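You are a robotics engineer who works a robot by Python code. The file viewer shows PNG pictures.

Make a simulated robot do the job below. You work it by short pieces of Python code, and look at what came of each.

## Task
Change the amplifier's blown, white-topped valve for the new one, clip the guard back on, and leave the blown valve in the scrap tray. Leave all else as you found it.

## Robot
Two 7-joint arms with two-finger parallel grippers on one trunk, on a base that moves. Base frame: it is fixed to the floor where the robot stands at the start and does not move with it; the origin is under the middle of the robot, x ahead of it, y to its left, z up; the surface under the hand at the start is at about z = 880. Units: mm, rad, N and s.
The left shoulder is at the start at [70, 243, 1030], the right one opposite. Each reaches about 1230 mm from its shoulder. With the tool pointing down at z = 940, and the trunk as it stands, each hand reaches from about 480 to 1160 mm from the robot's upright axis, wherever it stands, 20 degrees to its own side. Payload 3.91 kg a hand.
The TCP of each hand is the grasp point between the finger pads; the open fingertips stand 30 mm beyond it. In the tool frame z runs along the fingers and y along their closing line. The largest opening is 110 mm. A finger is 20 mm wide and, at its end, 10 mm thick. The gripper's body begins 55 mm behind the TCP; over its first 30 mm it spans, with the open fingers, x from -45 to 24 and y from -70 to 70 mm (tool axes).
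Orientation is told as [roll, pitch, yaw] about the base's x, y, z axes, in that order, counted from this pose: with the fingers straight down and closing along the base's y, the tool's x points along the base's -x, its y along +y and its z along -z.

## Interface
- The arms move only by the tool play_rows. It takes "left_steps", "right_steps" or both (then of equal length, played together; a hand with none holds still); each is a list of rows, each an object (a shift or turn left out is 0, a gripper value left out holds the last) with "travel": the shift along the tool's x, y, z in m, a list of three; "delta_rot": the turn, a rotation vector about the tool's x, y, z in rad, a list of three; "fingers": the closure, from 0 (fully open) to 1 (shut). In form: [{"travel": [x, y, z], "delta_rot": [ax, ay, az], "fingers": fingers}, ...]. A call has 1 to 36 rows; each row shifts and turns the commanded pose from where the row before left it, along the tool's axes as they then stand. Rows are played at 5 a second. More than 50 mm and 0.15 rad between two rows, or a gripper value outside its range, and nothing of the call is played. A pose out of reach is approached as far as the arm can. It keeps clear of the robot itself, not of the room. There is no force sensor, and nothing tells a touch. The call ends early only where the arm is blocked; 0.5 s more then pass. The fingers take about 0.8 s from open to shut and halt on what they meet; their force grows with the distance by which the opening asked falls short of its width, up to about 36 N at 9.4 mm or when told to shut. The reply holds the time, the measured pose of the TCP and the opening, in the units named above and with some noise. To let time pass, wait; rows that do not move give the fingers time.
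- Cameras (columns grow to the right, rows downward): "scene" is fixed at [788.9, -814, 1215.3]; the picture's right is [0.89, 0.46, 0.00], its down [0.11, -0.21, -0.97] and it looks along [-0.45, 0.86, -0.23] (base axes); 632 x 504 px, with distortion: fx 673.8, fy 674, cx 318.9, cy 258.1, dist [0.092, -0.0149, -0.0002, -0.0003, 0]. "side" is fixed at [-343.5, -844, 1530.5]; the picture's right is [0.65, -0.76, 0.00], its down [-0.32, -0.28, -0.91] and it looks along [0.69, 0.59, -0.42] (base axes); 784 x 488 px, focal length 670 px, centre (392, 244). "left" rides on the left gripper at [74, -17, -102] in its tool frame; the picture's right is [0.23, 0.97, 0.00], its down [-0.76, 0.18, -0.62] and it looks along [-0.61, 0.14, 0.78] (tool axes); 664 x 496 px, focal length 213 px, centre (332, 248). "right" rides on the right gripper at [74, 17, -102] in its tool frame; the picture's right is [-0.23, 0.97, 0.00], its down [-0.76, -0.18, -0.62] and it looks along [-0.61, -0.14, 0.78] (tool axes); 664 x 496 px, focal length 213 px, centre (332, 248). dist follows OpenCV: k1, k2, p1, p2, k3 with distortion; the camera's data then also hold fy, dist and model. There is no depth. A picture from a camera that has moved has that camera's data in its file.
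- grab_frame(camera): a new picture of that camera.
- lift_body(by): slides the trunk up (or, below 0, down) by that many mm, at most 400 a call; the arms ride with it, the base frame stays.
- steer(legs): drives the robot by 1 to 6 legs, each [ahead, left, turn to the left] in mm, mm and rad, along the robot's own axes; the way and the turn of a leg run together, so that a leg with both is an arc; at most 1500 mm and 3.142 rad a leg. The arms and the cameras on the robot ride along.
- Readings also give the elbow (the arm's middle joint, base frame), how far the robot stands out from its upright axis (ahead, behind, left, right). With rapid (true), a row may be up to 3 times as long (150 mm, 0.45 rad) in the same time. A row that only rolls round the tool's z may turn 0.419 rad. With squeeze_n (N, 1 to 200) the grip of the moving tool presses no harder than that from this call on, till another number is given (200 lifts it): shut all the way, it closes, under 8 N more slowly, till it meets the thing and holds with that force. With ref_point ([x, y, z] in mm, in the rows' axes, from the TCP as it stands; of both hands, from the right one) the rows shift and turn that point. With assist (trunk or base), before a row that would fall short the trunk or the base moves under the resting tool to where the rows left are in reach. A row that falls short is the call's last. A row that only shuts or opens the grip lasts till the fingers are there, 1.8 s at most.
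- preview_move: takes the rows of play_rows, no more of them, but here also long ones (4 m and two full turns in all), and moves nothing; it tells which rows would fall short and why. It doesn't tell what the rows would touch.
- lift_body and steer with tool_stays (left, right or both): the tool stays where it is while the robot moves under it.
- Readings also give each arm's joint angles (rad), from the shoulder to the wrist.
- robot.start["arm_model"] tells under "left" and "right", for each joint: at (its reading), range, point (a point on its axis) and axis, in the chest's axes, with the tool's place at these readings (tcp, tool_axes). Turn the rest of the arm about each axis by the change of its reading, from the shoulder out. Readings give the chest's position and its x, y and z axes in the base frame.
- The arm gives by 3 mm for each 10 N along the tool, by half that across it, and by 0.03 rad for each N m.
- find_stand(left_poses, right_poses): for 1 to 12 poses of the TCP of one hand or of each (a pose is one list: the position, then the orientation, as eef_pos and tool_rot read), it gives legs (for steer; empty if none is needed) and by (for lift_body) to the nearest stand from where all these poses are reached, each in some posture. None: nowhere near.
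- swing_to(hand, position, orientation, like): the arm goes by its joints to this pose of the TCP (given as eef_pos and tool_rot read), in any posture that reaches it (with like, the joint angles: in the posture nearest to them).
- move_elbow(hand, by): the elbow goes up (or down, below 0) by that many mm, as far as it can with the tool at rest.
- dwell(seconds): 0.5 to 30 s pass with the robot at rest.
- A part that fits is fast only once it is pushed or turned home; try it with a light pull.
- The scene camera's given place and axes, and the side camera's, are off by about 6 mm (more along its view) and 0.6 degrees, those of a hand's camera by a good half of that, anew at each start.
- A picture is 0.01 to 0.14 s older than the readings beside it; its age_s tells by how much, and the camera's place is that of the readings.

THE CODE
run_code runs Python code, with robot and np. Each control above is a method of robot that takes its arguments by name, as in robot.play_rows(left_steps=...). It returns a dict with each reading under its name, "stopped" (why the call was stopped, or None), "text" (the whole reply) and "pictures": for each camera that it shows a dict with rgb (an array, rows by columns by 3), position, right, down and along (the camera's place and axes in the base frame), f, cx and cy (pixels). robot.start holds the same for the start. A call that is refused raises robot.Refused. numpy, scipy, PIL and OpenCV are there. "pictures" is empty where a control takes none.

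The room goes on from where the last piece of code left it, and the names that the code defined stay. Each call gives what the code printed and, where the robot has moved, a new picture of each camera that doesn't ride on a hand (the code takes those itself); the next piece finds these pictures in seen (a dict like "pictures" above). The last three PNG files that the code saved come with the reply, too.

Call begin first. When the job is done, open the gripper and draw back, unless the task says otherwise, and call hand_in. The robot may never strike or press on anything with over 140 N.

Request:
begin()

```text
The code runs in /workdir/runs/start0.
clock: 0.0
left_eef_pos: [657.5, 339.7, 1157.7]
left_tool_rot: [0.0, 0.002, 0.0]
left_gripper_width: 110.1
left_joint angles: [1.857, 1.025, -1.283, 1.895, 1.902, -2.012, 0.969]
left_elbow: [364.6, 686.6, 1130.4]
right_eef_pos: [660.4, -230.2, 1159.0]
right_tool_rot: [-0.002, 0.001, 0.0]
right_gripper_width: 110.1
right_joint angles: [1.799, 0.85, -1.206, 1.906, -1.232, 2.011, -1.981]
right_elbow: [438.8, -626.7, 1129.2]
trunk travel left (down, up): [-475.0, 465.0]
robot x, y, heading: [-1.3, -0.2, 0.003]
stands out: [723.0, 270.0, 778.0, 718.0]
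chest position: [9.3, 0.7, 1028.7]
chest axes: [[1.0, 0.0, -0.0088], [0.0, 1.0, -0.0007], [0.0088, 0.0007, 1.0]]
at 0 s; pictures: scene, side
```

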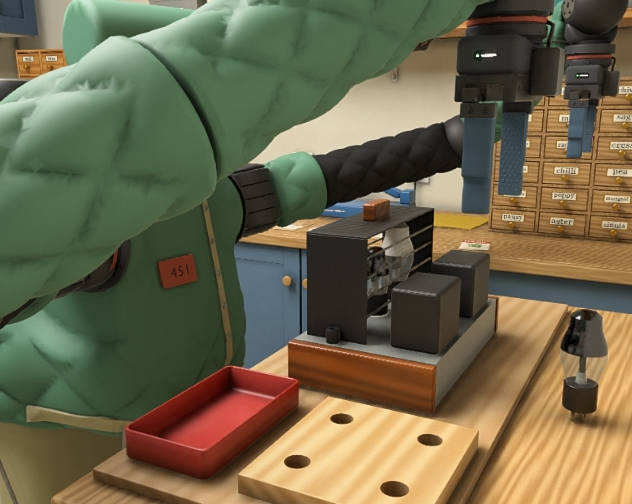

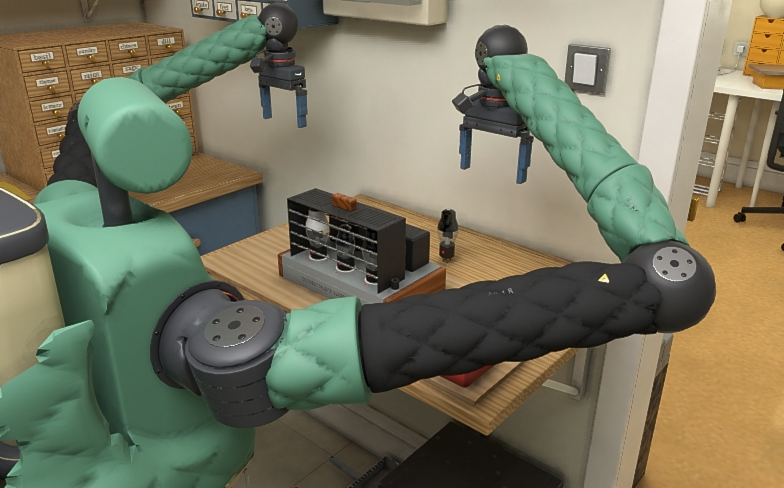

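```python
from PIL import Image
import cv2, json
print(robot.start.keys())
print(robot.start['text'] if 'text' in robot.start else '')
print(robot.start['arm_model'])
def save(pic,name,scale=1,crop=None):
    im=Image.fromarray(pic['rgb'])
    if crop: im=im.crop(crop)
    if scale!=1: im=im.resize((int(im.width*scale),int(im.height*scale)),Image.LANCZOS)
    im.save(name)
P={}
for c in ['left','right']:
    r=robot.grab_frame(camera=c)
    P[c]=r['pictures'][c]
    print({k:v for k,v in P[c].items() if k!='rgb'})
    save(P[c],c+'.png',1.5)
```

```text
dict_keys(['stopped', 'text', 'clock', 'left_eef_pos', 'left_tool_rot', 'left_gripper_width', 'left_joint angles', 'left_elbow', 'right_eef_pos', 'right_tool_rot', 'right_gripper_width', 'right_joint angles', 'right_elbow', 'trunk travel left (down, up)', 'robot x, y, heading', 'stands out', 'chest position', 'chest axes', 'pictures', 'arm_model'])
clock: 0.0
left_eef_pos: [657.5, 339.7, 1157.7]
left_tool_rot: [0.0, 0.002, 0.0]
left_gripper_width: 110.1
left_joint angles: [1.857, 1.025, -1.283, 1.895, 1.902, -2.012, 0.969]
left_elbow: [364.6, 686.6, 1130.4]
right_eef_pos: [660.4, -230.2, 1159.0]
right_tool_rot: [-0.002, 0.001, 0.0]
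right_gripper_width: 110.1
right_joint angles: [1.799, 0.85, -1.206, 1.906, -1.232, 2.011, -1.981]
right_elbow: [438.8, -626.7, 1129.2]
trunk travel left (down, up): [-475.0, 465.0]
robot x, y, heading: [-1.3, -0.2, 0.003]
stands out: [723.0, 270.0, 778.0, 718.0]
chest position: [9.3, 0.7, 1028.7]
chest axes: [[1.0, 0.0, -0.0088], [0.0, 1.0, -0.0007], [0.0088, 0.0007, 1.0]]
{'left': {'at': [1.85703, 1.02433, -1.28229, 1.89525, 1.90241, -2.01236, 0.96796], 'range': [[-1.15192, 2.96706], [-0.40143, 2.56563], [-2.56563, 2.56563], [0.03491, 2.51327], [-2.86234, 2.86234], [-2.00713, 2.00713], [-3.00197, 3.00197]], 'point': [[60.9, 155.2, 1.4], [60.9, 241.8, 1.4], [141.6, 380.4, 26.0], [355.8, 685.3, 102.4], [462.4, 590.5, 183.3], [634.1, 337.6, 331.0], [635.0, 337.7, 276.0]], 'axis': [[0.0, -1.0, -0.0007], [-0.2908, -0.0006, 0.9568], [-0.4972, -0.8543, -0.1517], [0.5114, -0.1473, -0.8466], [-0.5058, 0.7448, -0.4351], [-0.8233, -0.5674, -0.0141], [-0.0165, -0.0009, 0.9999]], 'slides': [False, False, False, False, False, False, False], 'tcp': [637.2, 337.8, 141.0], 'tool_axes': [[-0.9999, -0.0005, -0.0165], [-0.0005, 1.0, 0.0009], [0.0165, 0.0009, -0.9999]]}, 'right': {'at': [1.79874, 0.85032, -1.20585, 1.9059, -1.23185, 2.01132, -1.98147], 'range': [[-1.15192, 2.96706], [-0.40143, 2.56563], [-2.56563, 2.56563], [0.03491, 2.51327], [-2.86234, 2.86234], [-2.00713, 2.00713], [-3.00197, 3.00197]], 'point': [[60.9, -156.5, 1.2], [60.9, -243.2, 1.1], [165.0, -365.1, 26.1], [430.0, -626.8, 103.5], [516.4, -513.2, 184.3], [636.7, -231.8, 331.2], [637.7, -231.8, 276.2]], 'axis': [[0.0, -1.0, -0.0007], [0.2345, 0.0006, -0.9721], [0.6414, -0.7516, 0.1542], [-0.4798, -0.236, 0.8451], [0.3545, 0.8289, 0.4327], [-0.9165, 0.3999, -0.0152], [0.0167, 0.0003, -0.9999]], 'slides': [False, False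, False, False, False, False, False], 'tcp': [639.9, -231.7, 141.2], 'tool_axes': [[-0.9999, 0.0006, -0.0167], [0.0006, 1.0, 0.0003], [0.0167, 0.0003, -0.9999]]}}
{'position': array([ 582.8,  323.1, 1261.1]), 'right': array([-2.263e-01,  9.740e-01,  7.000e-04]), 'down': array([0.7624, 0.1767, 0.6225]), 'along': array([ 0.6062,  0.1414, -0.7826]), 'f': 212.8, 'cx': 332.0, 'cy': 248.0, 'age_s': 0.041}
{'position': array([ 585.7, -213. , 1259.3]), 'right': array([ 0.2276,  0.9738, -0.0032]), 'down': array([ 0.7628, -0.1762,  0.6222]), 'along': array([ 0.6053, -0.1439, -0.7829]), 'f': 212.8, 'cx': 332.0, 'cy': 248.0, 'age_s': 0.017}
at 0 s; pictures: left.png, right.png
```

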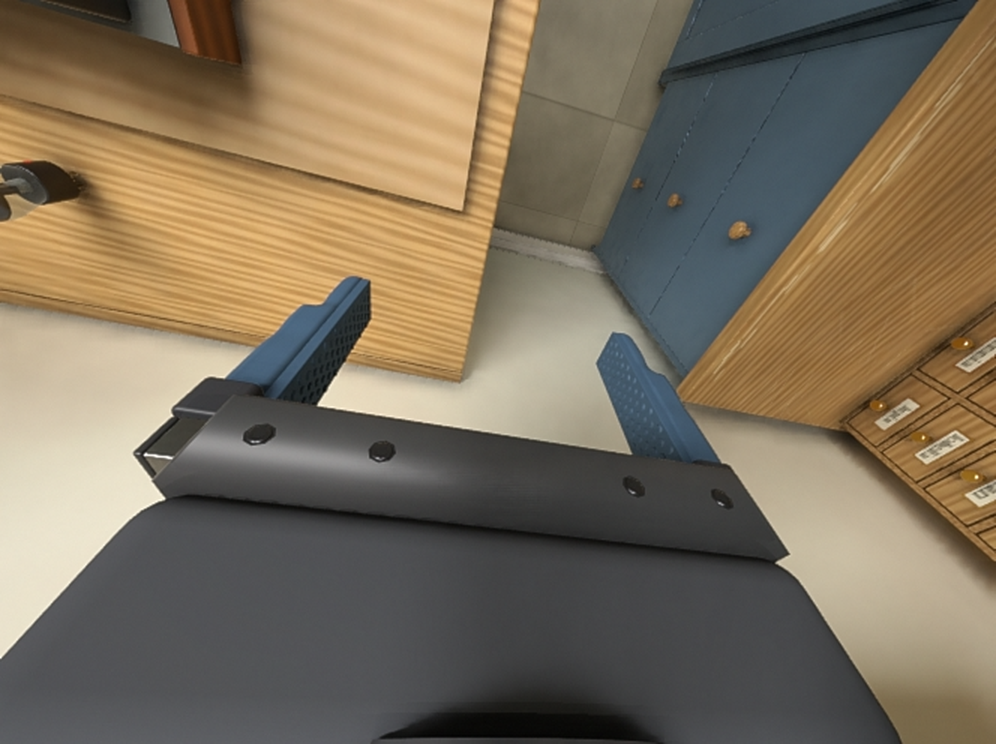

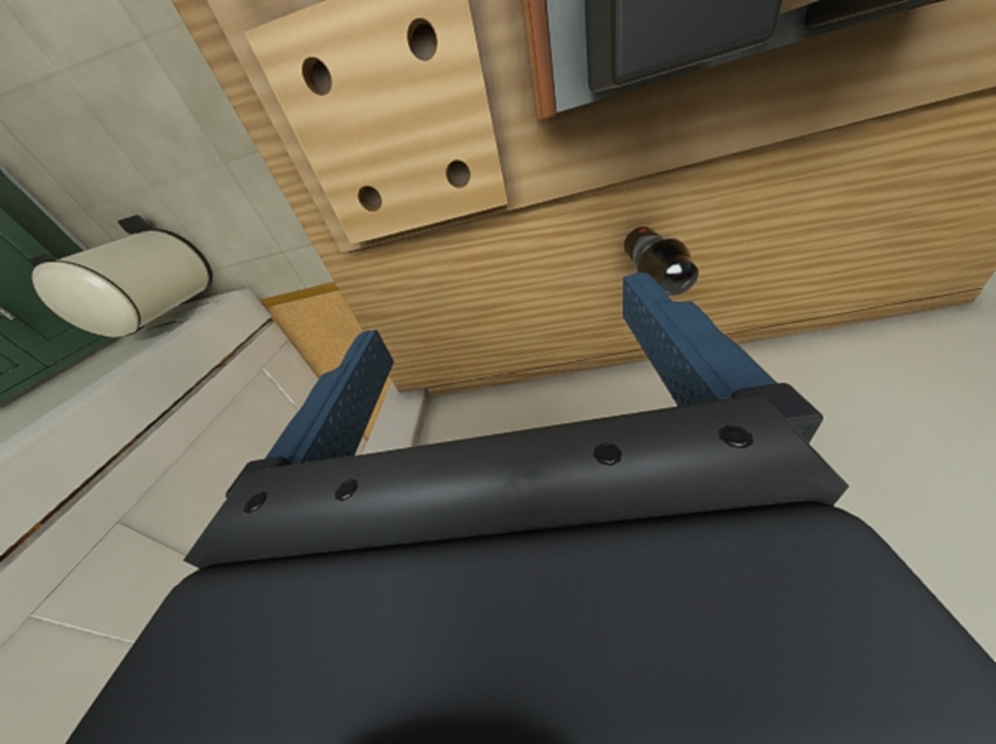

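```python
S0=robot.start['pictures']
for k in S0: print(k,{a:b for a,b in S0[k].items() if a!='rgb'})
save(S0['scene'],'a.png',3,(260,170,632,460))
save(S0['side'],'b.png',4,(250,170,490,330))
```

```text
scene {'position': array([ 788.9, -814. , 1215.3]), 'right': array([0.8861, 0.4635, 0.    ]), 'down': array([ 0.1079, -0.2063, -0.9725]), 'along': array([-0.4507,  0.8618, -0.2328]), 'f': 673.8, 'cx': 318.9, 'cy': 258.1, 'fy': 674.0, 'dist': array([ 0.092 , -0.0149, -0.0002, -0.0003,  0.    ]), 'model': 'radial', 'age_s': 0.068}
right {'position': array([ 585.7, -213. , 1259.3]), 'right': array([ 0.2276,  0.9738, -0.0032]), 'down': array([ 0.7628, -0.1762,  0.6222]), 'along': array([ 0.6053, -0.1439, -0.7829]), 'f': 212.8, 'cx': 332.0, 'cy': 248.0, 'age_s': 0.017}
left {'position': array([ 582.8,  323.1, 1261.1]), 'right': array([-2.263e-01,  9.740e-01,  7.000e-04]), 'down': array([0.7624, 0.1767, 0.6225]), 'along': array([ 0.6062,  0.1414, -0.7826]), 'f': 212.8, 'cx': 332.0, 'cy': 248.0, 'age_s': 0.041}
side {'position': array([-343.5, -844. , 1530.5]), 'right': array([ 0.6527, -0.7576,  0.    ]), 'down': array([-0.3217, -0.2771, -0.9054]), 'along': array([ 0.686 ,  0.5909, -0.4246]), 'f': 670.4, 'cx': 392.0, 'cy': 244.0, 'age_s': 0.053}
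at 0 s; pictures: a.png, b.png
```

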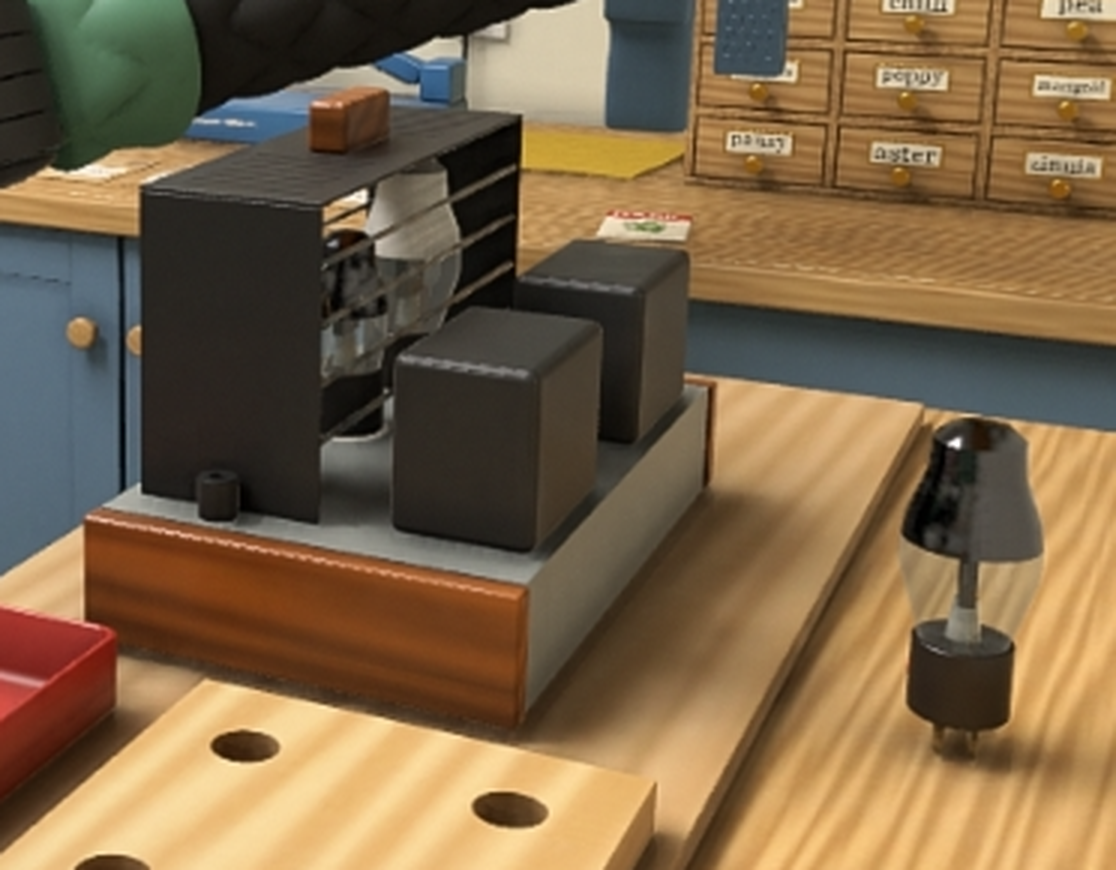

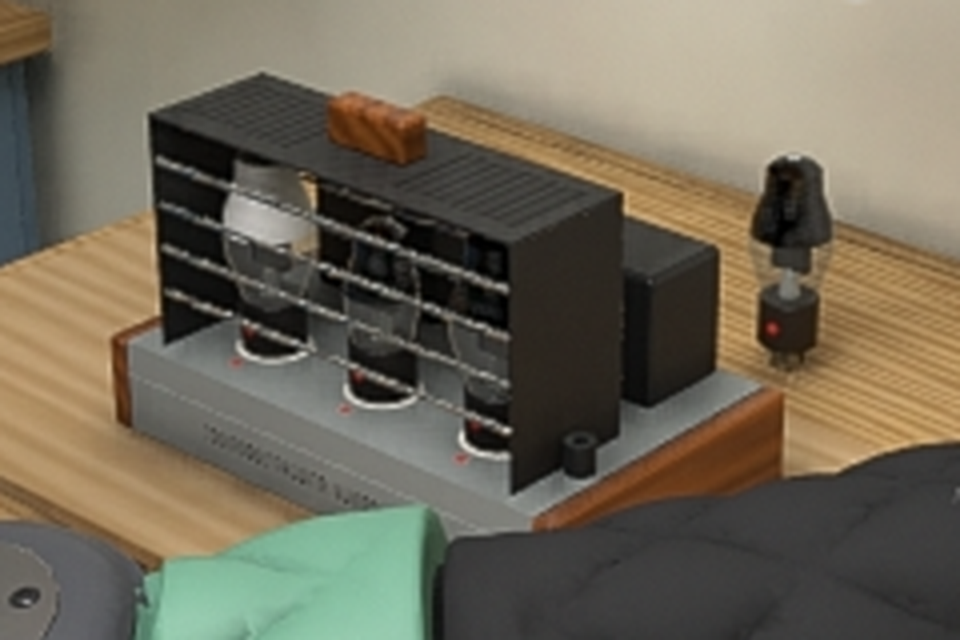

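```python
from scipy.spatial.transform import Rotation as Rot
R0=np.diag([-1.,1,-1])
def rpy2R(r): return Rot.from_euler('xyz',r).as_matrix()@R0
def R2rpy(R): return Rot.from_matrix(R@R0.T).as_euler('xyz')
def ray(p,uv):
    u,v=uv
    if 'dist' in p:
        K=np.array([[p['f'],0,p['cx']],[0,p.get('fy',p['f']),p['cy']],[0,0,1.]])
        x,y=cv2.undistortPoints(np.array([[[u,v]]],float),K,np.array(p['dist']))[0,0]
    else:
        x=(u-p['cx'])/p['f']; y=(v-p['cy'])/p['f']
    d=np.array(p['along'])+x*np.array(p['right'])+y*np.array(p['down'])
    return np.array(p['position'],float),d/np.linalg.norm(d)
def proj(p,X):
    X=np.atleast_2d(np.array(X,float))-np.array(p['position'])
    z=X@p['along']; x=X@p['right']/z; y=X@p['down']/z
    if 'dist' in p:
        k1,k2,p1,p2,k3=p['dist']; r2=x*x+y*y; s=1+k1*r2+k2*r2*r2+k3*r2**3
        x,y=x*s+2*p1*x*y+p2*(r2+2*x*x), y*s+p1*(r2+2*y*y)+2*p2*x*y
    return np.stack([p['cx']+p['f']*x,p['cy']+p.get('fy',p['f'])*y],1).squeeze()
def tri(*obs):
    A=np.zeros((3,3));b=np.zeros(3);rs=[]
    for p,uv in obs:
        o,d=ray(p,uv);M=np.eye(3)-np.outer(d,d);A+=M;b+=M@o;rs.append((o,M))
    X=np.linalg.solve(A,b)
    return X.round(1),[round(float(np.linalg.norm(M@(X-o))),1) for o,M in rs]
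def onz(p,uv,z):
    o,d=ray(p,uv);return (o+d*(z-o[2])/d[2]).round(1)
sc=lambda u,v:(S0['scene'],(260+u/3,170+v/3))
sd=lambda u,v:(S0['side'],(250+u/4,170+v/4))
print('guard top near-front',tri(sc(143,190),sd(510,243)))
print('guard top near-back',tri(sc(320,208),sd(622,190)))
print('guard top far-back',tri(sc(521,115),sd(262,72)))
print('guard bot near-front',tri(sc(143,493),sd(512,495)))
print('post top',tri(sc(218,477),sd(580,440)))
print('new valve top',tri(sc(980,420),sd(793,156)))
print('new valve bottom',tri(sc(955,755),sd(787,368)))
print('handle',tri(sc(350,94),sd(377,103)))
print('chassis back right top',tri(sc(525,590),sd(782,392)))
print('chassis front right top',tri(sc(88,514),sd(535,520)))
```

```text
guard top near-front (array([ 427.2, -148. , 1065.6]), [2.6, 2.6])
guard top near-back (array([ 501. , -148.4, 1066.1]), [2.9, 2.9])
guard top far-back (array([ 500.7,   82.4, 1066.5]), [2.4, 2.4])
guard bot near-front (array([ 427. , -148.3,  943.5]), [2.7, 2.7])
post top (array([ 464. , -156.3,  958.8]), [2.7, 2.7])
new valve top (array([721.5, -82.5, 998.5]), [1.5, 1.5])
new valve bottom (array([723.1, -83.1, 873.4]), [1.8, 1.8])
handle (array([ 463.9,  -34. , 1089.7]), [2.7, 2.7])
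chassis back right top (array([ 591. , -174.7,  942.2]), [0.5, 0.5])
chassis front right top (array([ 416.3, -171.8,  942.3]), [4.3, 4.3])
at 0 s; pictures: none, as the robot has not moved
```

```python
LAST={'r':robot.start}
def rd(n=1):
    rs=[robot.grab_frame(camera='left') for _ in range(n)]
    r=dict(rs[-1])
    for h in ['left','right']:
        r[h+'_eef_pos']=np.mean([q[h+'_eef_pos'] for q in rs],0)
        r[h+'_tool_rot']=R2rpy(Rot.from_matrix([rpy2R(q[h+'_tool_rot']) for q in rs]).mean().as_matrix())
    LAST['r']=r;return r
def pose(h,r=None):
    r=r or LAST['r'];return np.array(r[h+'_eef_pos'],float),rpy2R(r[h+'_tool_rot'])
def mkrows(p0,Ra,p1,Rb,step=25,rstep=0.1,fingers=None,n=None):
    p0=np.array(p0,float);p1=np.array(p1,float)
    rv=Rot.from_matrix(Ra.T@Rb).as_rotvec()
    n=n or max(1,int(np.ceil(np.linalg.norm(p1-p0)/step)),int(np.ceil(np.linalg.norm(rv)/rstep)))
    rows=[];R=Ra
    for i in range(n):
        row={'travel':(R.T@(p1-p0)/n/1000).tolist(),'delta_rot':(rv/n).tolist()}
        if fingers is not None: row['fingers']=fingers
        rows.append(row);R=R@Rot.from_rotvec(rv/n).as_matrix()
    return rows
def show(r,hs=('left','right')):
    for h in hs: print(h,np.round(r[h+'_eef_pos'],1),np.round(r[h+'_tool_rot'],3),'w',r[h+'_gripper_width'],'elb',r[h+'_elbow'],'q',np.round(r[h+'_joint angles'],2))
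    print('t',r['clock'],'stopped',r['stopped'],'base',r['robot x, y, heading'],'chest',r['chest position'])
for i in range(4):
    r=robot.grab_frame(camera='left');print(r['left_eef_pos'],r['left_tool_rot'],r['right_eef_pos'],r['right_tool_rot'],r['clock'])
print(r['text'])
def P6(p,rpy): return list(map(float,p))+list(map(float,rpy))
print(robot.find_stand(right_poses=[P6([464,-33,1090],[0,0,1.57]),P6([464,-33,1250],[0,0,1.57])],left_poses=[P6([464,40,1030],[0,0,0]),P6([722,-83,980],[0,0,0])])['text'])
print(robot.find_stand(left_poses=[P6([464,40,965],[0,-1.0,0]),P6([722,-83,905],[0,-1.0,0])])['text'])
print(robot.find_stand(right_poses=[P6([464,40,965],[0,-1.0,0]),P6([722,-83,905],[0,-1.0,0])])['text'])
```

```text
Traceback (most recent call last):
  File "code4", line 26, in <module>
    r=robot.grab_frame(camera='left');print(r['left_eef_pos'],r['left_tool_rot'],r['right_eef_pos'],r['right_tool_rot'],r['clock'])
                                            ~^^^^^^^^^^^^^^^^
KeyError: 'left_eef_pos'
at 0 s; pictures: none, as the robot has not moved
```

```python
print(r.keys(), r['text'])
def rd(n=1):
    rs=[robot.dwell(seconds=0.5) for _ in range(n)]
    r=dict(rs[-1])
    for h in ['left','right']:
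        r[h+'_eef_pos']=np.mean([q[h+'_eef_pos'] for q in rs],0)
        r[h+'_tool_rot']=R2rpy(Rot.from_matrix([rpy2R(q[h+'_tool_rot']) for q in rs]).mean().as_matrix())
    LAST['r']=r;return r
for i in range(4):
    r=robot.dwell(seconds=0.5);print(r['left_eef_pos'],r['left_tool_rot'],r['right_eef_pos'],r['right_tool_rot'],r['clock'])
def P6(p,rpy): return list(map(float,p))+list(map(float,rpy))
print(robot.find_stand(right_poses=[P6([464,-33,1090],[0,0,1.57]),P6([464,-33,1250],[0,0,1.57])],left_poses=[P6([464,40,1030],[0,0,0]),P6([722,-83,980],[0,0,0])])['text'])
print(robot.find_stand(left_poses=[P6([464,40,965],[0,-1.0,0]),P6([722,-83,905],[0,-1.0,0])])['text'])
print(robot.find_stand(right_poses=[P6([464,40,965],[0,-1.0,0]),P6([722,-83,905],[0,-1.0,0])])['text'])
```

```text
dict_keys(['stopped', 'text', 'taken', 'pictures']) taken
[657.2, 339.8, 1157.4] [0.0, 0.002, 0.0] [660.4, -230.3, 1158.6] [-0.002, 0.001, 0.0] 0.5
[657.4, 339.9, 1157.5] [-0.002, 0.002, 0.0] [660.4, -230.2, 1158.6] [-0.002, 0.001, 0.0] 1.0
[657.4, 339.9, 1157.5] [-0.002, 0.002, 0.0] [660.4, -230.2, 1158.6] [-0.002, 0.001, 0.0] 1.5
[657.4, 339.9, 1157.5] [-0.002, 0.002, 0.0] [660.4, -230.2, 1158.6] [-0.002, 0.001, 0.0] 2.0
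legs: []
by: 0.0
legs: [[-75.0, 75.0, 0.0]]
by: 0.0
legs: [[0.0, -75.0, 0.0]]
by: 0.0
at 2 s; pictures: scene, side
```

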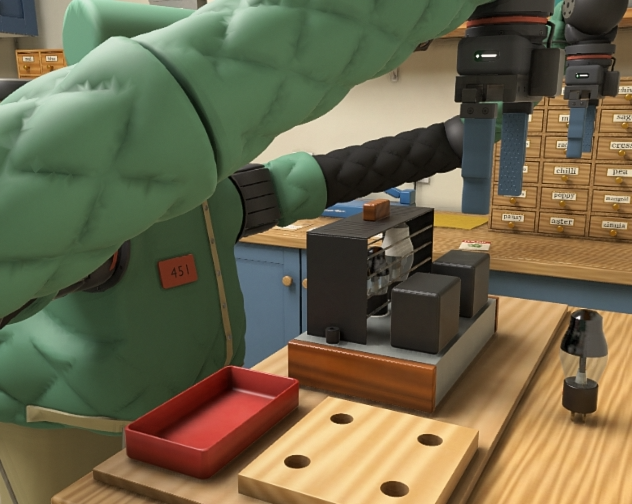

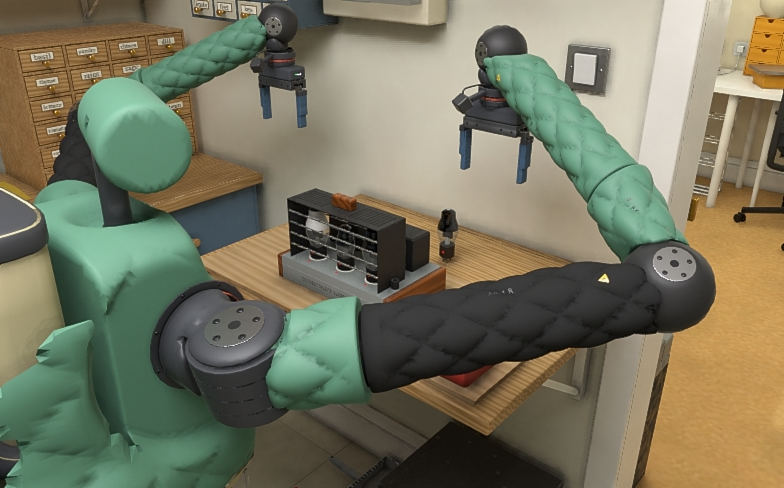

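```python
L=P['left'];Rr=P['right']
l=lambda u,v:(L,(u/1.5,v/1.5)); rr=lambda u,v:(Rr,(u/1.5,v/1.5))
print('table back left corner',tri(l(461,380),(S0['side'],(357,194))))
print('table back right',onz(*rr(397,388),873))
print('board back left',onz(*l(463,209),885), 'board back right',onz(*rr(345,250),885))
print('counter corner',tri(l(680,402),(S0['side'],(262,171))))
print('drawers corner',onz(*l(845,428),900),onz(*l(990,560),900))
print('counter edge',onz(*l(975,2),900))
for uv in [(232,367),(298,380),(205,453),(126,430)]: print('tray',onz(S0['scene'],uv,915))
for uv in [(330,397),(478,430),(238,475)]: print('block',onz(S0['scene'],uv,905))
print('hole',tri(rr(457,173),(S0['scene'],(429,440))),tri(rr(422,38),(S0['scene'],(342,419))),tri(rr(317,75),(S0['scene'],(297,462))))
print('board corner',tri(l(463,209),(S0['scene'],(567,305))))
print('table front right',onz(S0['side'],(488,425),873),onz(S0['side'],(200,255),873))
```

```text
table back left corner (array([895.8, 342.1, 882.6]), [7.1, 7.1])
table back right [ 879.8 -450.2  873. ]
board back left [665.4 304.1 885. ] board back right [ 660.9 -412.5  885. ]
counter corner (array([876.8, 718.9, 864.8]), [8.3, 8.3])
drawers corner [848.  984.1 900. ] [1197.6 1843.4  900. ]
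counter edge [434.9 657.5 900. ]
tray [ 366.9 -220.8  915. ]
tray [ 451.5 -217.9  915. ]
tray [ 455.2 -388.1  915. ]
tray [ 365.2 -387.2  915. ]
block [ 491.9 -220.6  905. ]
block [ 648.5 -218.4  905. ]
block [ 490.6 -390.2  905. ]
hole (array([ 615.3, -261.2,  906.4]), [0.8, 0.8]) (array([ 524.8, -260.2,  905.3]), [0.2, 0.2]) (array([ 525.2, -351.2,  906. ]), [0.2, 0.2])
board corner (array([660.4, 303.4, 886.9]), [4.5, 4.5])
table front right [ 337.2 -443.4  873. ] [395.3 357.9 873. ]
at 2 s; pictures: none, as the robot has not moved
```

```python
r=robot.lift_body(by=120);show(r)
r=robot.steer(legs=[[-150,0,0]]);show(r);LAST['r']=r
for c in ['left','right']:
    P[c]=robot.grab_frame(camera=c)['pictures'][c];save(P[c],c+'.png',1.5)
```

```text
left [ 657.9  338.9 1276. ] [0.    0.004 0.   ] w 110.1 elb [364.9, 686.2, 1246.0] q [ 1.86  1.03 -1.28  1.9   1.9  -2.01  0.97]
right [ 660.3 -230.8 1278.4] [-0.002  0.001  0.   ] w 110.1 elb [440.4, -625.4, 1250.1] q [ 1.8   0.85 -1.21  1.91 -1.23  2.01 -1.98]
t 4.1 stopped None base [-1.3, -0.2, 0.003] chest [10.1, 0.5, 1149.3]
left [ 507.3  337.  1278.6] [-0.002  0.    -0.002] w 110.1 elb [217.6, 683.2, 1247.4] q [ 1.86  1.03 -1.28  1.9   1.9  -2.01  0.97]
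right [ 507.5 -231.6 1280.1] [-0.003 -0.001 -0.002] w 110.1 elb [292.5, -628.8, 1251.1] q [ 1.8   0.85 -1.2   1.91 -1.23  2.01 -1.98]
t 5.9 stopped None base [-149.2, 5.9, -0.003] chest [-139.3, 1.2, 1148.2]
at 6 s; pictures: scene, side, left.png, right.png
```

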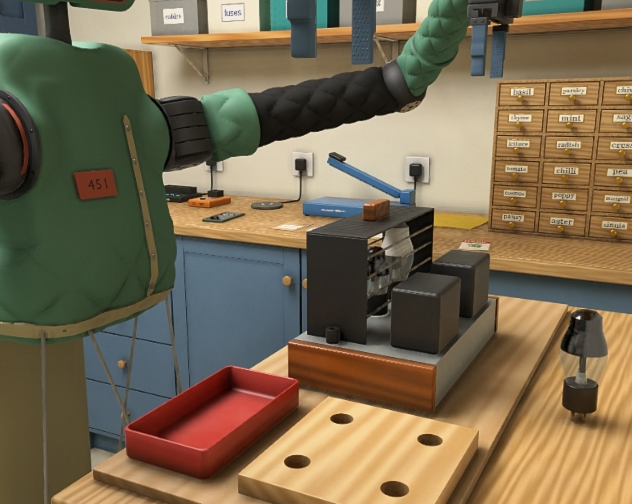

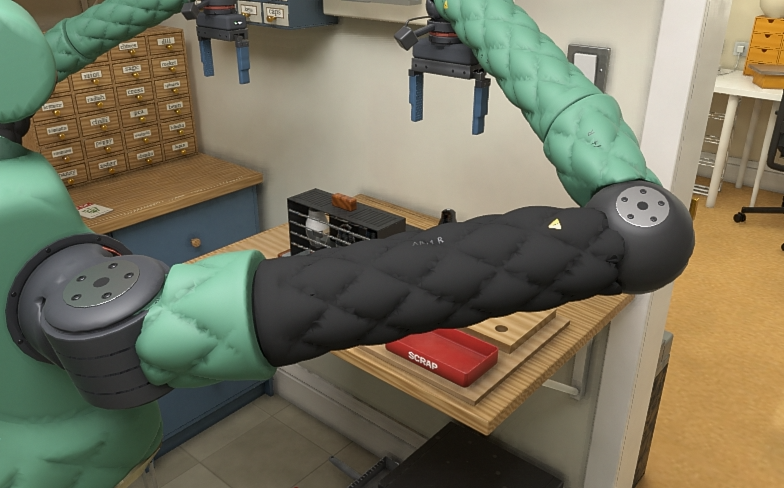

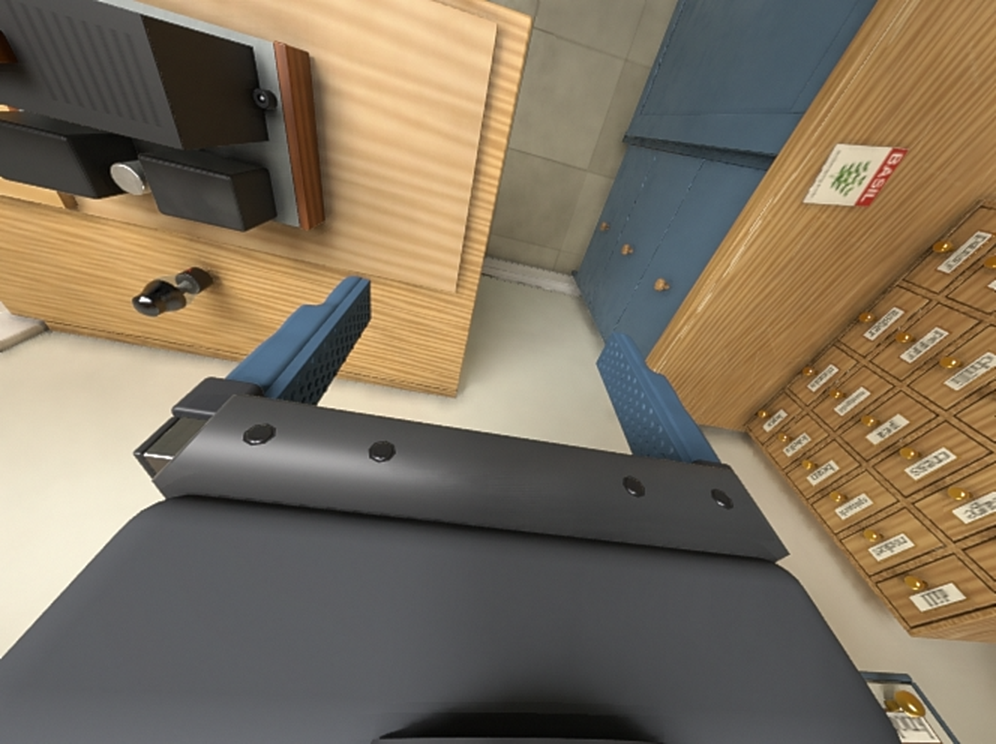

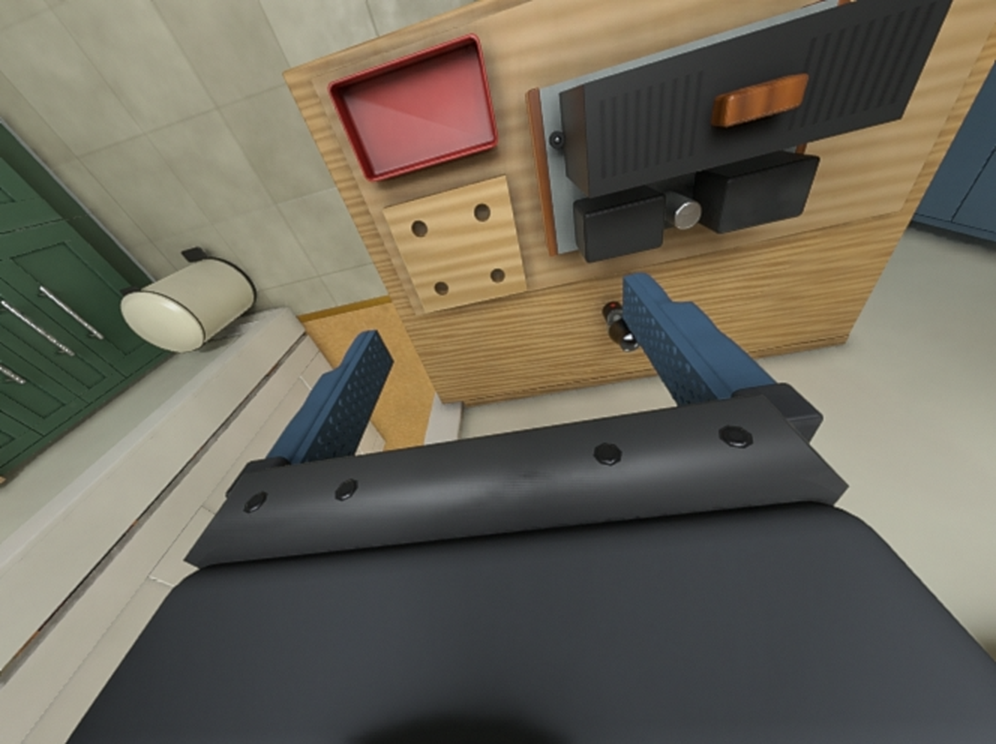

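```python
CMD={}
def sync(h,r=None): CMD[h]=pose(h,r)
sync('left');sync('right')
def play(h,rows,**kw):
    for i in range(0,len(rows),36):
        r=robot.play_rows(**{h+'_steps':rows[i:i+36]},**kw);LAST['r']=r
        if r['stopped']:
            print('STOPPED',r['stopped']);break
    return r
def toR(o): 
    o=np.array(o,float);return o if o.shape==(3,3) else rpy2R(o)
def prev(h,p,o):
    p0,Ra=pose(h);rows=mkrows(p0,Ra,p,toR(o),step=45,rstep=0.14)
    return robot.preview_move(**{h+'_steps':rows})['text']
def go(h,p,o=None,step=25,rstep=0.1,fingers=None,quiet=False,**kw):
    p0,Ra=pose(h);Rb=Ra if o is None else toR(o)
    r=play(h,mkrows(p0,Ra,p,Rb,step,rstep,fingers),**kw)
    p1,R1=pose(h)
    if not quiet: print(h,'at',p1.round(1),np.round(R2rpy(R1),3),'err',(p1-p).round(1),Rot.from_matrix(R1@Rb.T).as_rotvec().round(3),'w',r[h+'_gripper_width'],'q',np.round(r[h+'_joint angles'],2),'elb',r[h+'_elbow'])
    return r
IM={}
def snap(h,name,scale=1.5,flip=False):
    p=robot.grab_frame(camera=h)['pictures'][h];p=dict(p)
    if h in('left','right'): p['tcp'],p['R']=pose(h)
    p['hand']=h
    IM[name]=p
    if scale: save(p,name+'.png',scale)
    return p
print(prev('right',[400,-60,1140],[0,-0.2,0]))
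print(prev('right',[350,-60,1050],[0,-0.45,0]))
print(prev('left',[464,-33,1090],[0,0,-1.57]))
print(prev('left',[464,-33,1090],[0,0,1.57]))
```

```text
every row is in reach
every row is in reach
every row is in reach
every row is in reach
at 6 s; pictures: scene, side
```

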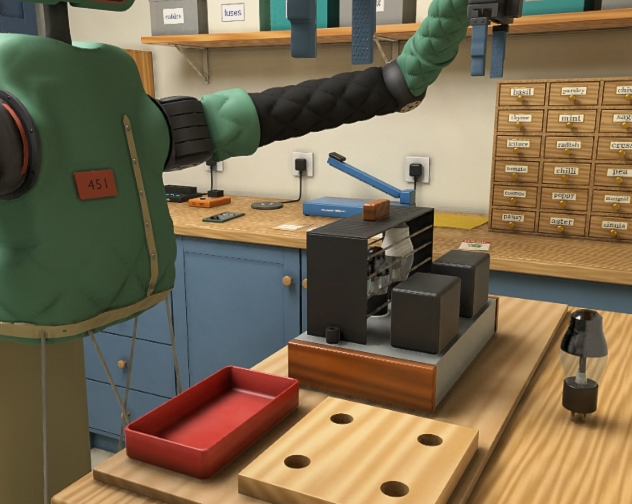

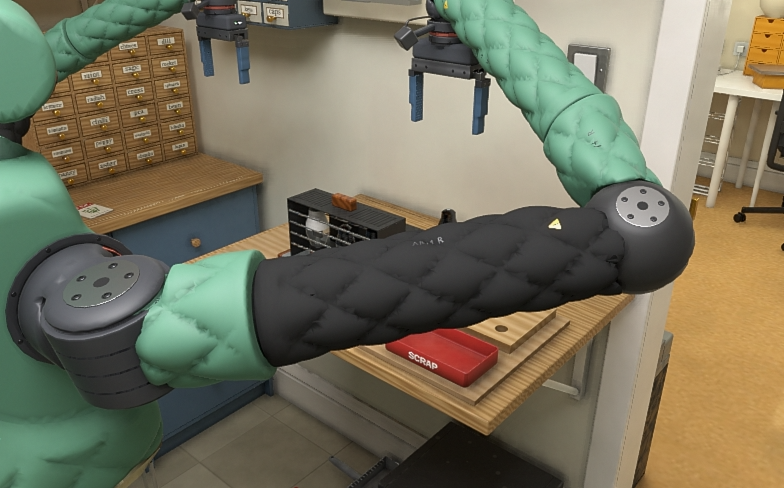

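```python
go('right',[480,-60,1180],[0,0,0]);snap('right','r1',0)
go('right',[400,-60,1140],[0,-0.2,0]);snap('right','r2',0)
go('right',[350,-60,1130],[0,-0.4,0])
go('right',[350,-60,1060],[0,-0.45,0]);snap('right','r3',0)
def sv(name,scale=2,crop=(0,0,664,330),out=None):
    im=Image.fromarray(IM[name]['rgb']).crop(crop)
    im.resize((int(im.width*scale),int(im.height*scale)),Image.BICUBIC).save((out or name)+'.png')
for n in ['r1','r2','r3']: sv(n)
```

```text
right at [ 484.7  -60.8 1179.4] [-0.003  0.001 -0.001] err [ 4.7 -0.8 -0.6] [-0.003  0.001 -0.001] w 110.1 q [ 1.87  0.65 -1.47  2.01 -1.24  1.72 -1.74] elb [352.6, -541.7, 1287.3]
right at [ 398.   -59.6 1138.7] [ 0.005 -0.196 -0.005] err [-2.   0.4 -1.3] [ 0.005  0.004 -0.004] w 110.1 q [ 1.9   0.7  -1.49  2.29 -1.4   1.62 -1.54] elb [337.5, -562.0, 1292.6]
right at [ 345.5  -61.2 1133.5] [-0.002 -0.407  0.003] err [-4.5 -1.2  3.5] [-0.002 -0.007  0.002] w 110.1 q [ 1.94  0.69 -1.49  2.47 -1.56  1.63 -1.37] elb [330.1, -557.9, 1311.0]
right at [ 350.2  -59.  1058.8] [-0.004 -0.445  0.006] err [ 0.2  1.  -1.2] [-0.004  0.005  0.004] w 110.1 q [ 1.84  0.67 -1.6   2.52 -1.76  1.6  -1.31] elb [349.5, -550.7, 1271.2]
at 12 s; pictures: scene, side, r1.png, r2.png, r3.png
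```

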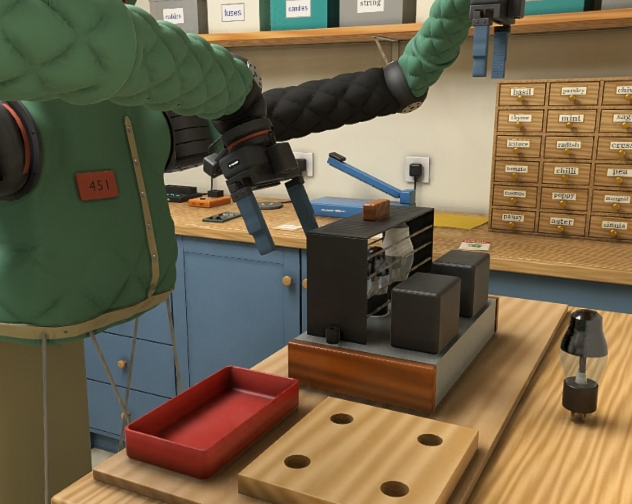

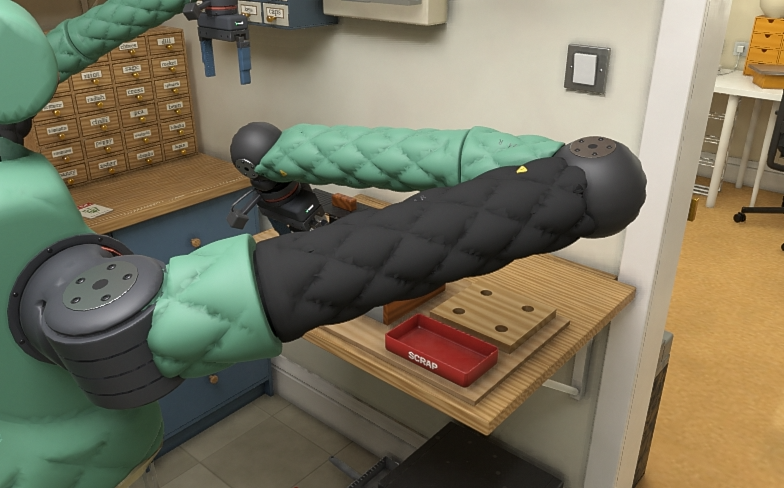

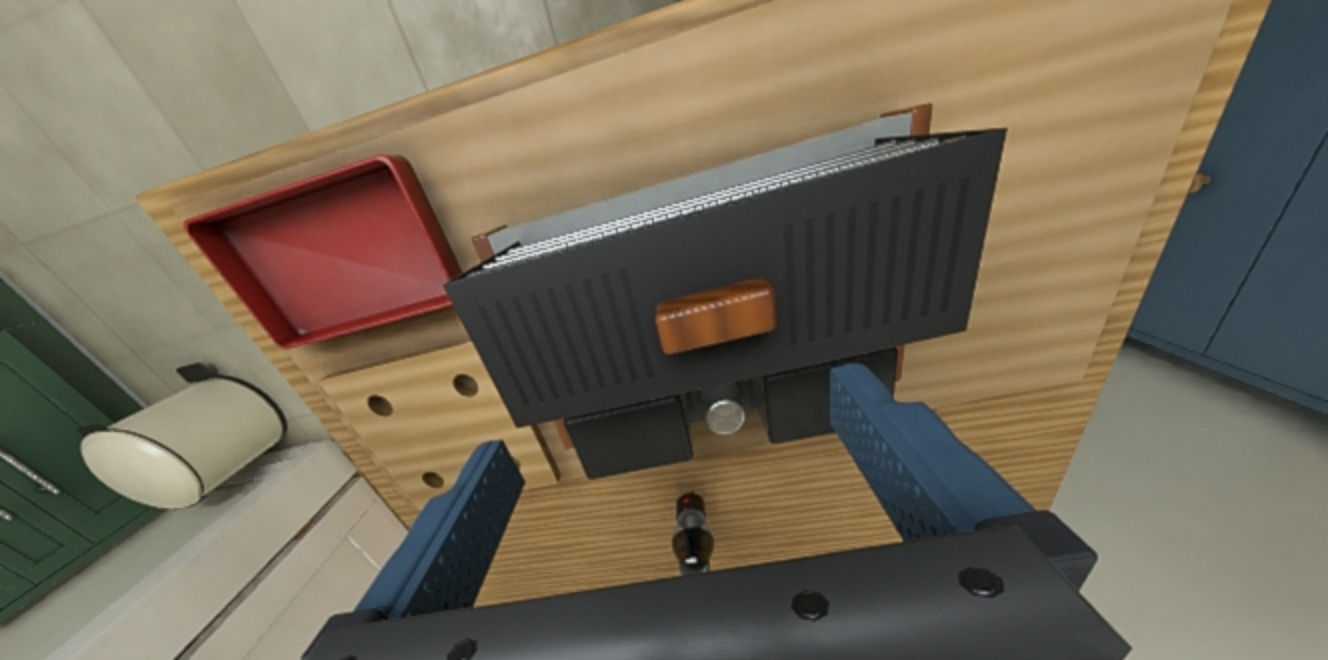

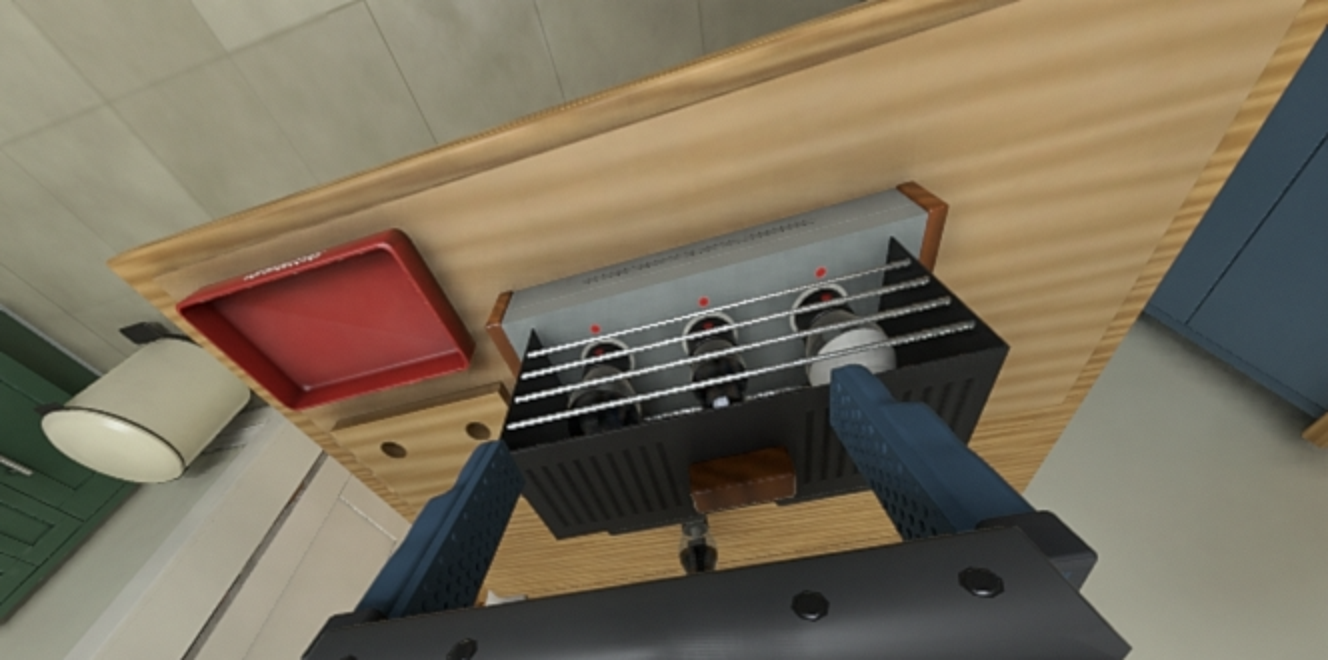

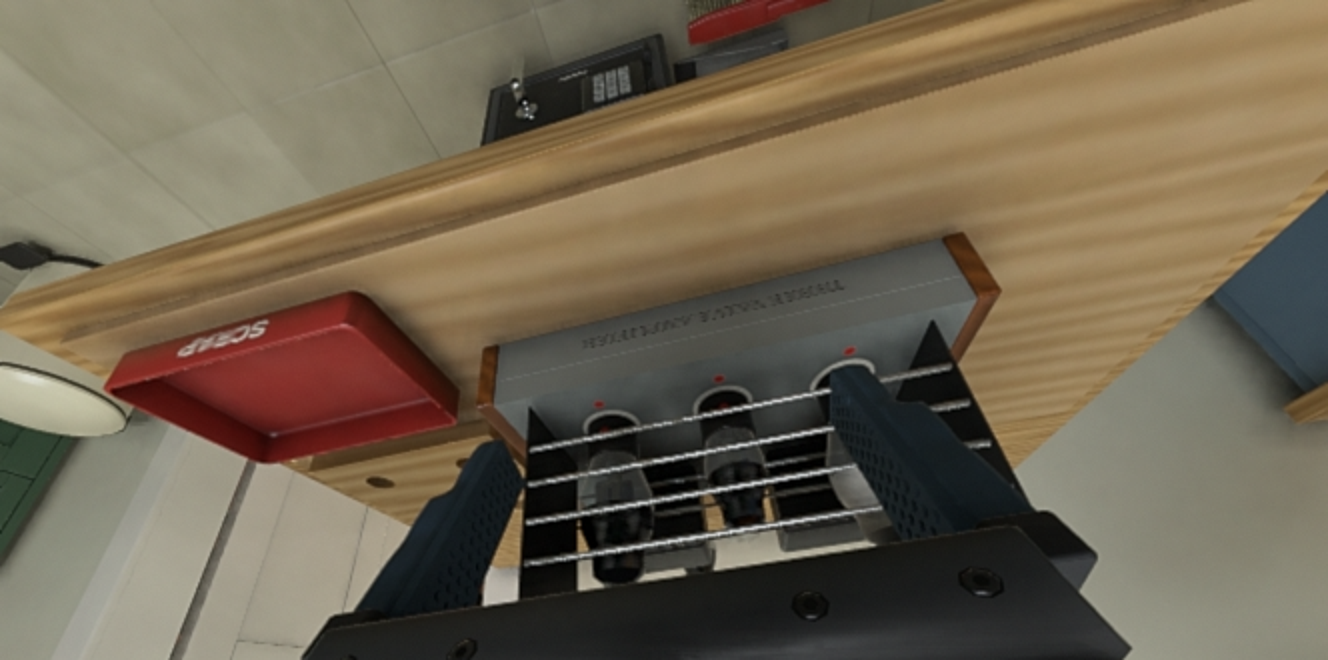

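```python
def settle(): 
    r=robot.dwell(seconds=0.5);LAST['r']=r;return r
def view(h,name,p,o,**kw):
    go(h,p,o,quiet=True,**kw);a=pose(h)[0];r=settle();b,Rb=pose(h)
    print(name,b,R2rpy(Rb).round(3),'settle',(b-a).round(1),'err',(b-p).round(1),np.round(r[h+'_joint angles'],2),r[h+'_elbow'])
    return snap(h,name,0)
a=pose('right')[0];settle();print(a,pose('right')[0])
go('right',[360,-80,1140],[0,-0.3,0])
view('right','r4',[400,-200,1120],[0,-0.1,0.5])
view('right','r5',[500,-280,1040],[0,0,0])
view('right','r6',[560,-330,1060],[0,0,1.2])
view('right','r7',[560,-280,1080],[0,0,-0.9])
view('right','r8',[520,-330,1160],[0,0,0.3])
view('left','l1',[420,60,1160],[0,-0.1,-0.4])
view('left','l2',[464,-20,1170],[0,0,-1.571])
for n in ['r4','l1','l2']: sv(n)
```

```text
[ 350.2  -59.  1058.8] [ 350.2  -58.9 1058.6]
right at [ 365.1  -80.8 1139.2] [ 0.004 -0.304 -0.003] err [ 5.1 -0.8 -0.8] [ 0.004 -0.004 -0.002] w 110.1 q [ 1.92  0.74 -1.49  2.41 -1.47  1.62 -1.47] elb [315.0, -585.6, 1302.9]
r4 [ 398.5 -198.  1120.6] [ 0.004 -0.098  0.501] settle [-0.3 -0.1  0.2] err [-1.5  2.   0.6] [ 1.82  1.01 -1.46  2.33 -1.33  1.64 -2.3 ] [229.3, -682.2, 1235.5]
r5 [ 499.  -280.4 1041.6] [-0.002  0.003 -0.004] settle [-0.1 -0.1  0. ] err [-1.  -0.4  1.6] [ 1.71  1.06 -1.57  2.12 -1.45  1.64 -2.08] [215.0, -697.0, 1199.8]
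r6 [ 540.  -316.3 1051.7] [ 0.004 -0.002  0.823] settle [0.2 0.4 0.1] err [-20.   13.7  -8.3] [ 1.31  1.01 -1.06  2.01 -1.58  1.88 -3.  ] [232.1, -683.2, 1088.9]
r7 [ 559.7 -277.9 1081.8] [ 0.    -0.003 -0.898] settle [ 0.   0.  -0.1] err [-0.3  2.1  1.8] [ 1.54  0.96 -1.28  1.96 -1.49  1.82 -1.24] [258.5, -666.0, 1149.6]
r8 [ 520.6 -330.6 1159. ] [ 0.    -0.005  0.299] settle [0.1 0.1 0.5] err [ 0.6 -0.6 -1. ] [ 1.7   1.07 -1.31  1.99 -1.36  1.87 -2.48] [208.1, -698.1, 1194.6]
l1 [ 419.3   59.3 1158.6] [ 0.    -0.1   -0.396] settle [ 0.3  0.1 -0.3] err [-0.7 -0.7 -1.4] [ 1.87  0.7  -1.44  2.2   1.84 -1.65  1.13] [339.0, 561.3, 1280.0]
l2 [ 462.8  -19.9 1172. ] [-0.002  0.004 -1.573] settle [ 0.9  1.4 -0.2] err [-1.2  0.1  2. ] [ 1.78  0.5  -1.36  2.    1.86 -1.77 -0.03] [400.1, 468.1, 1258.1]
at 39 s; pictures: scene, side, r4.png, l1.png, l2.png
```

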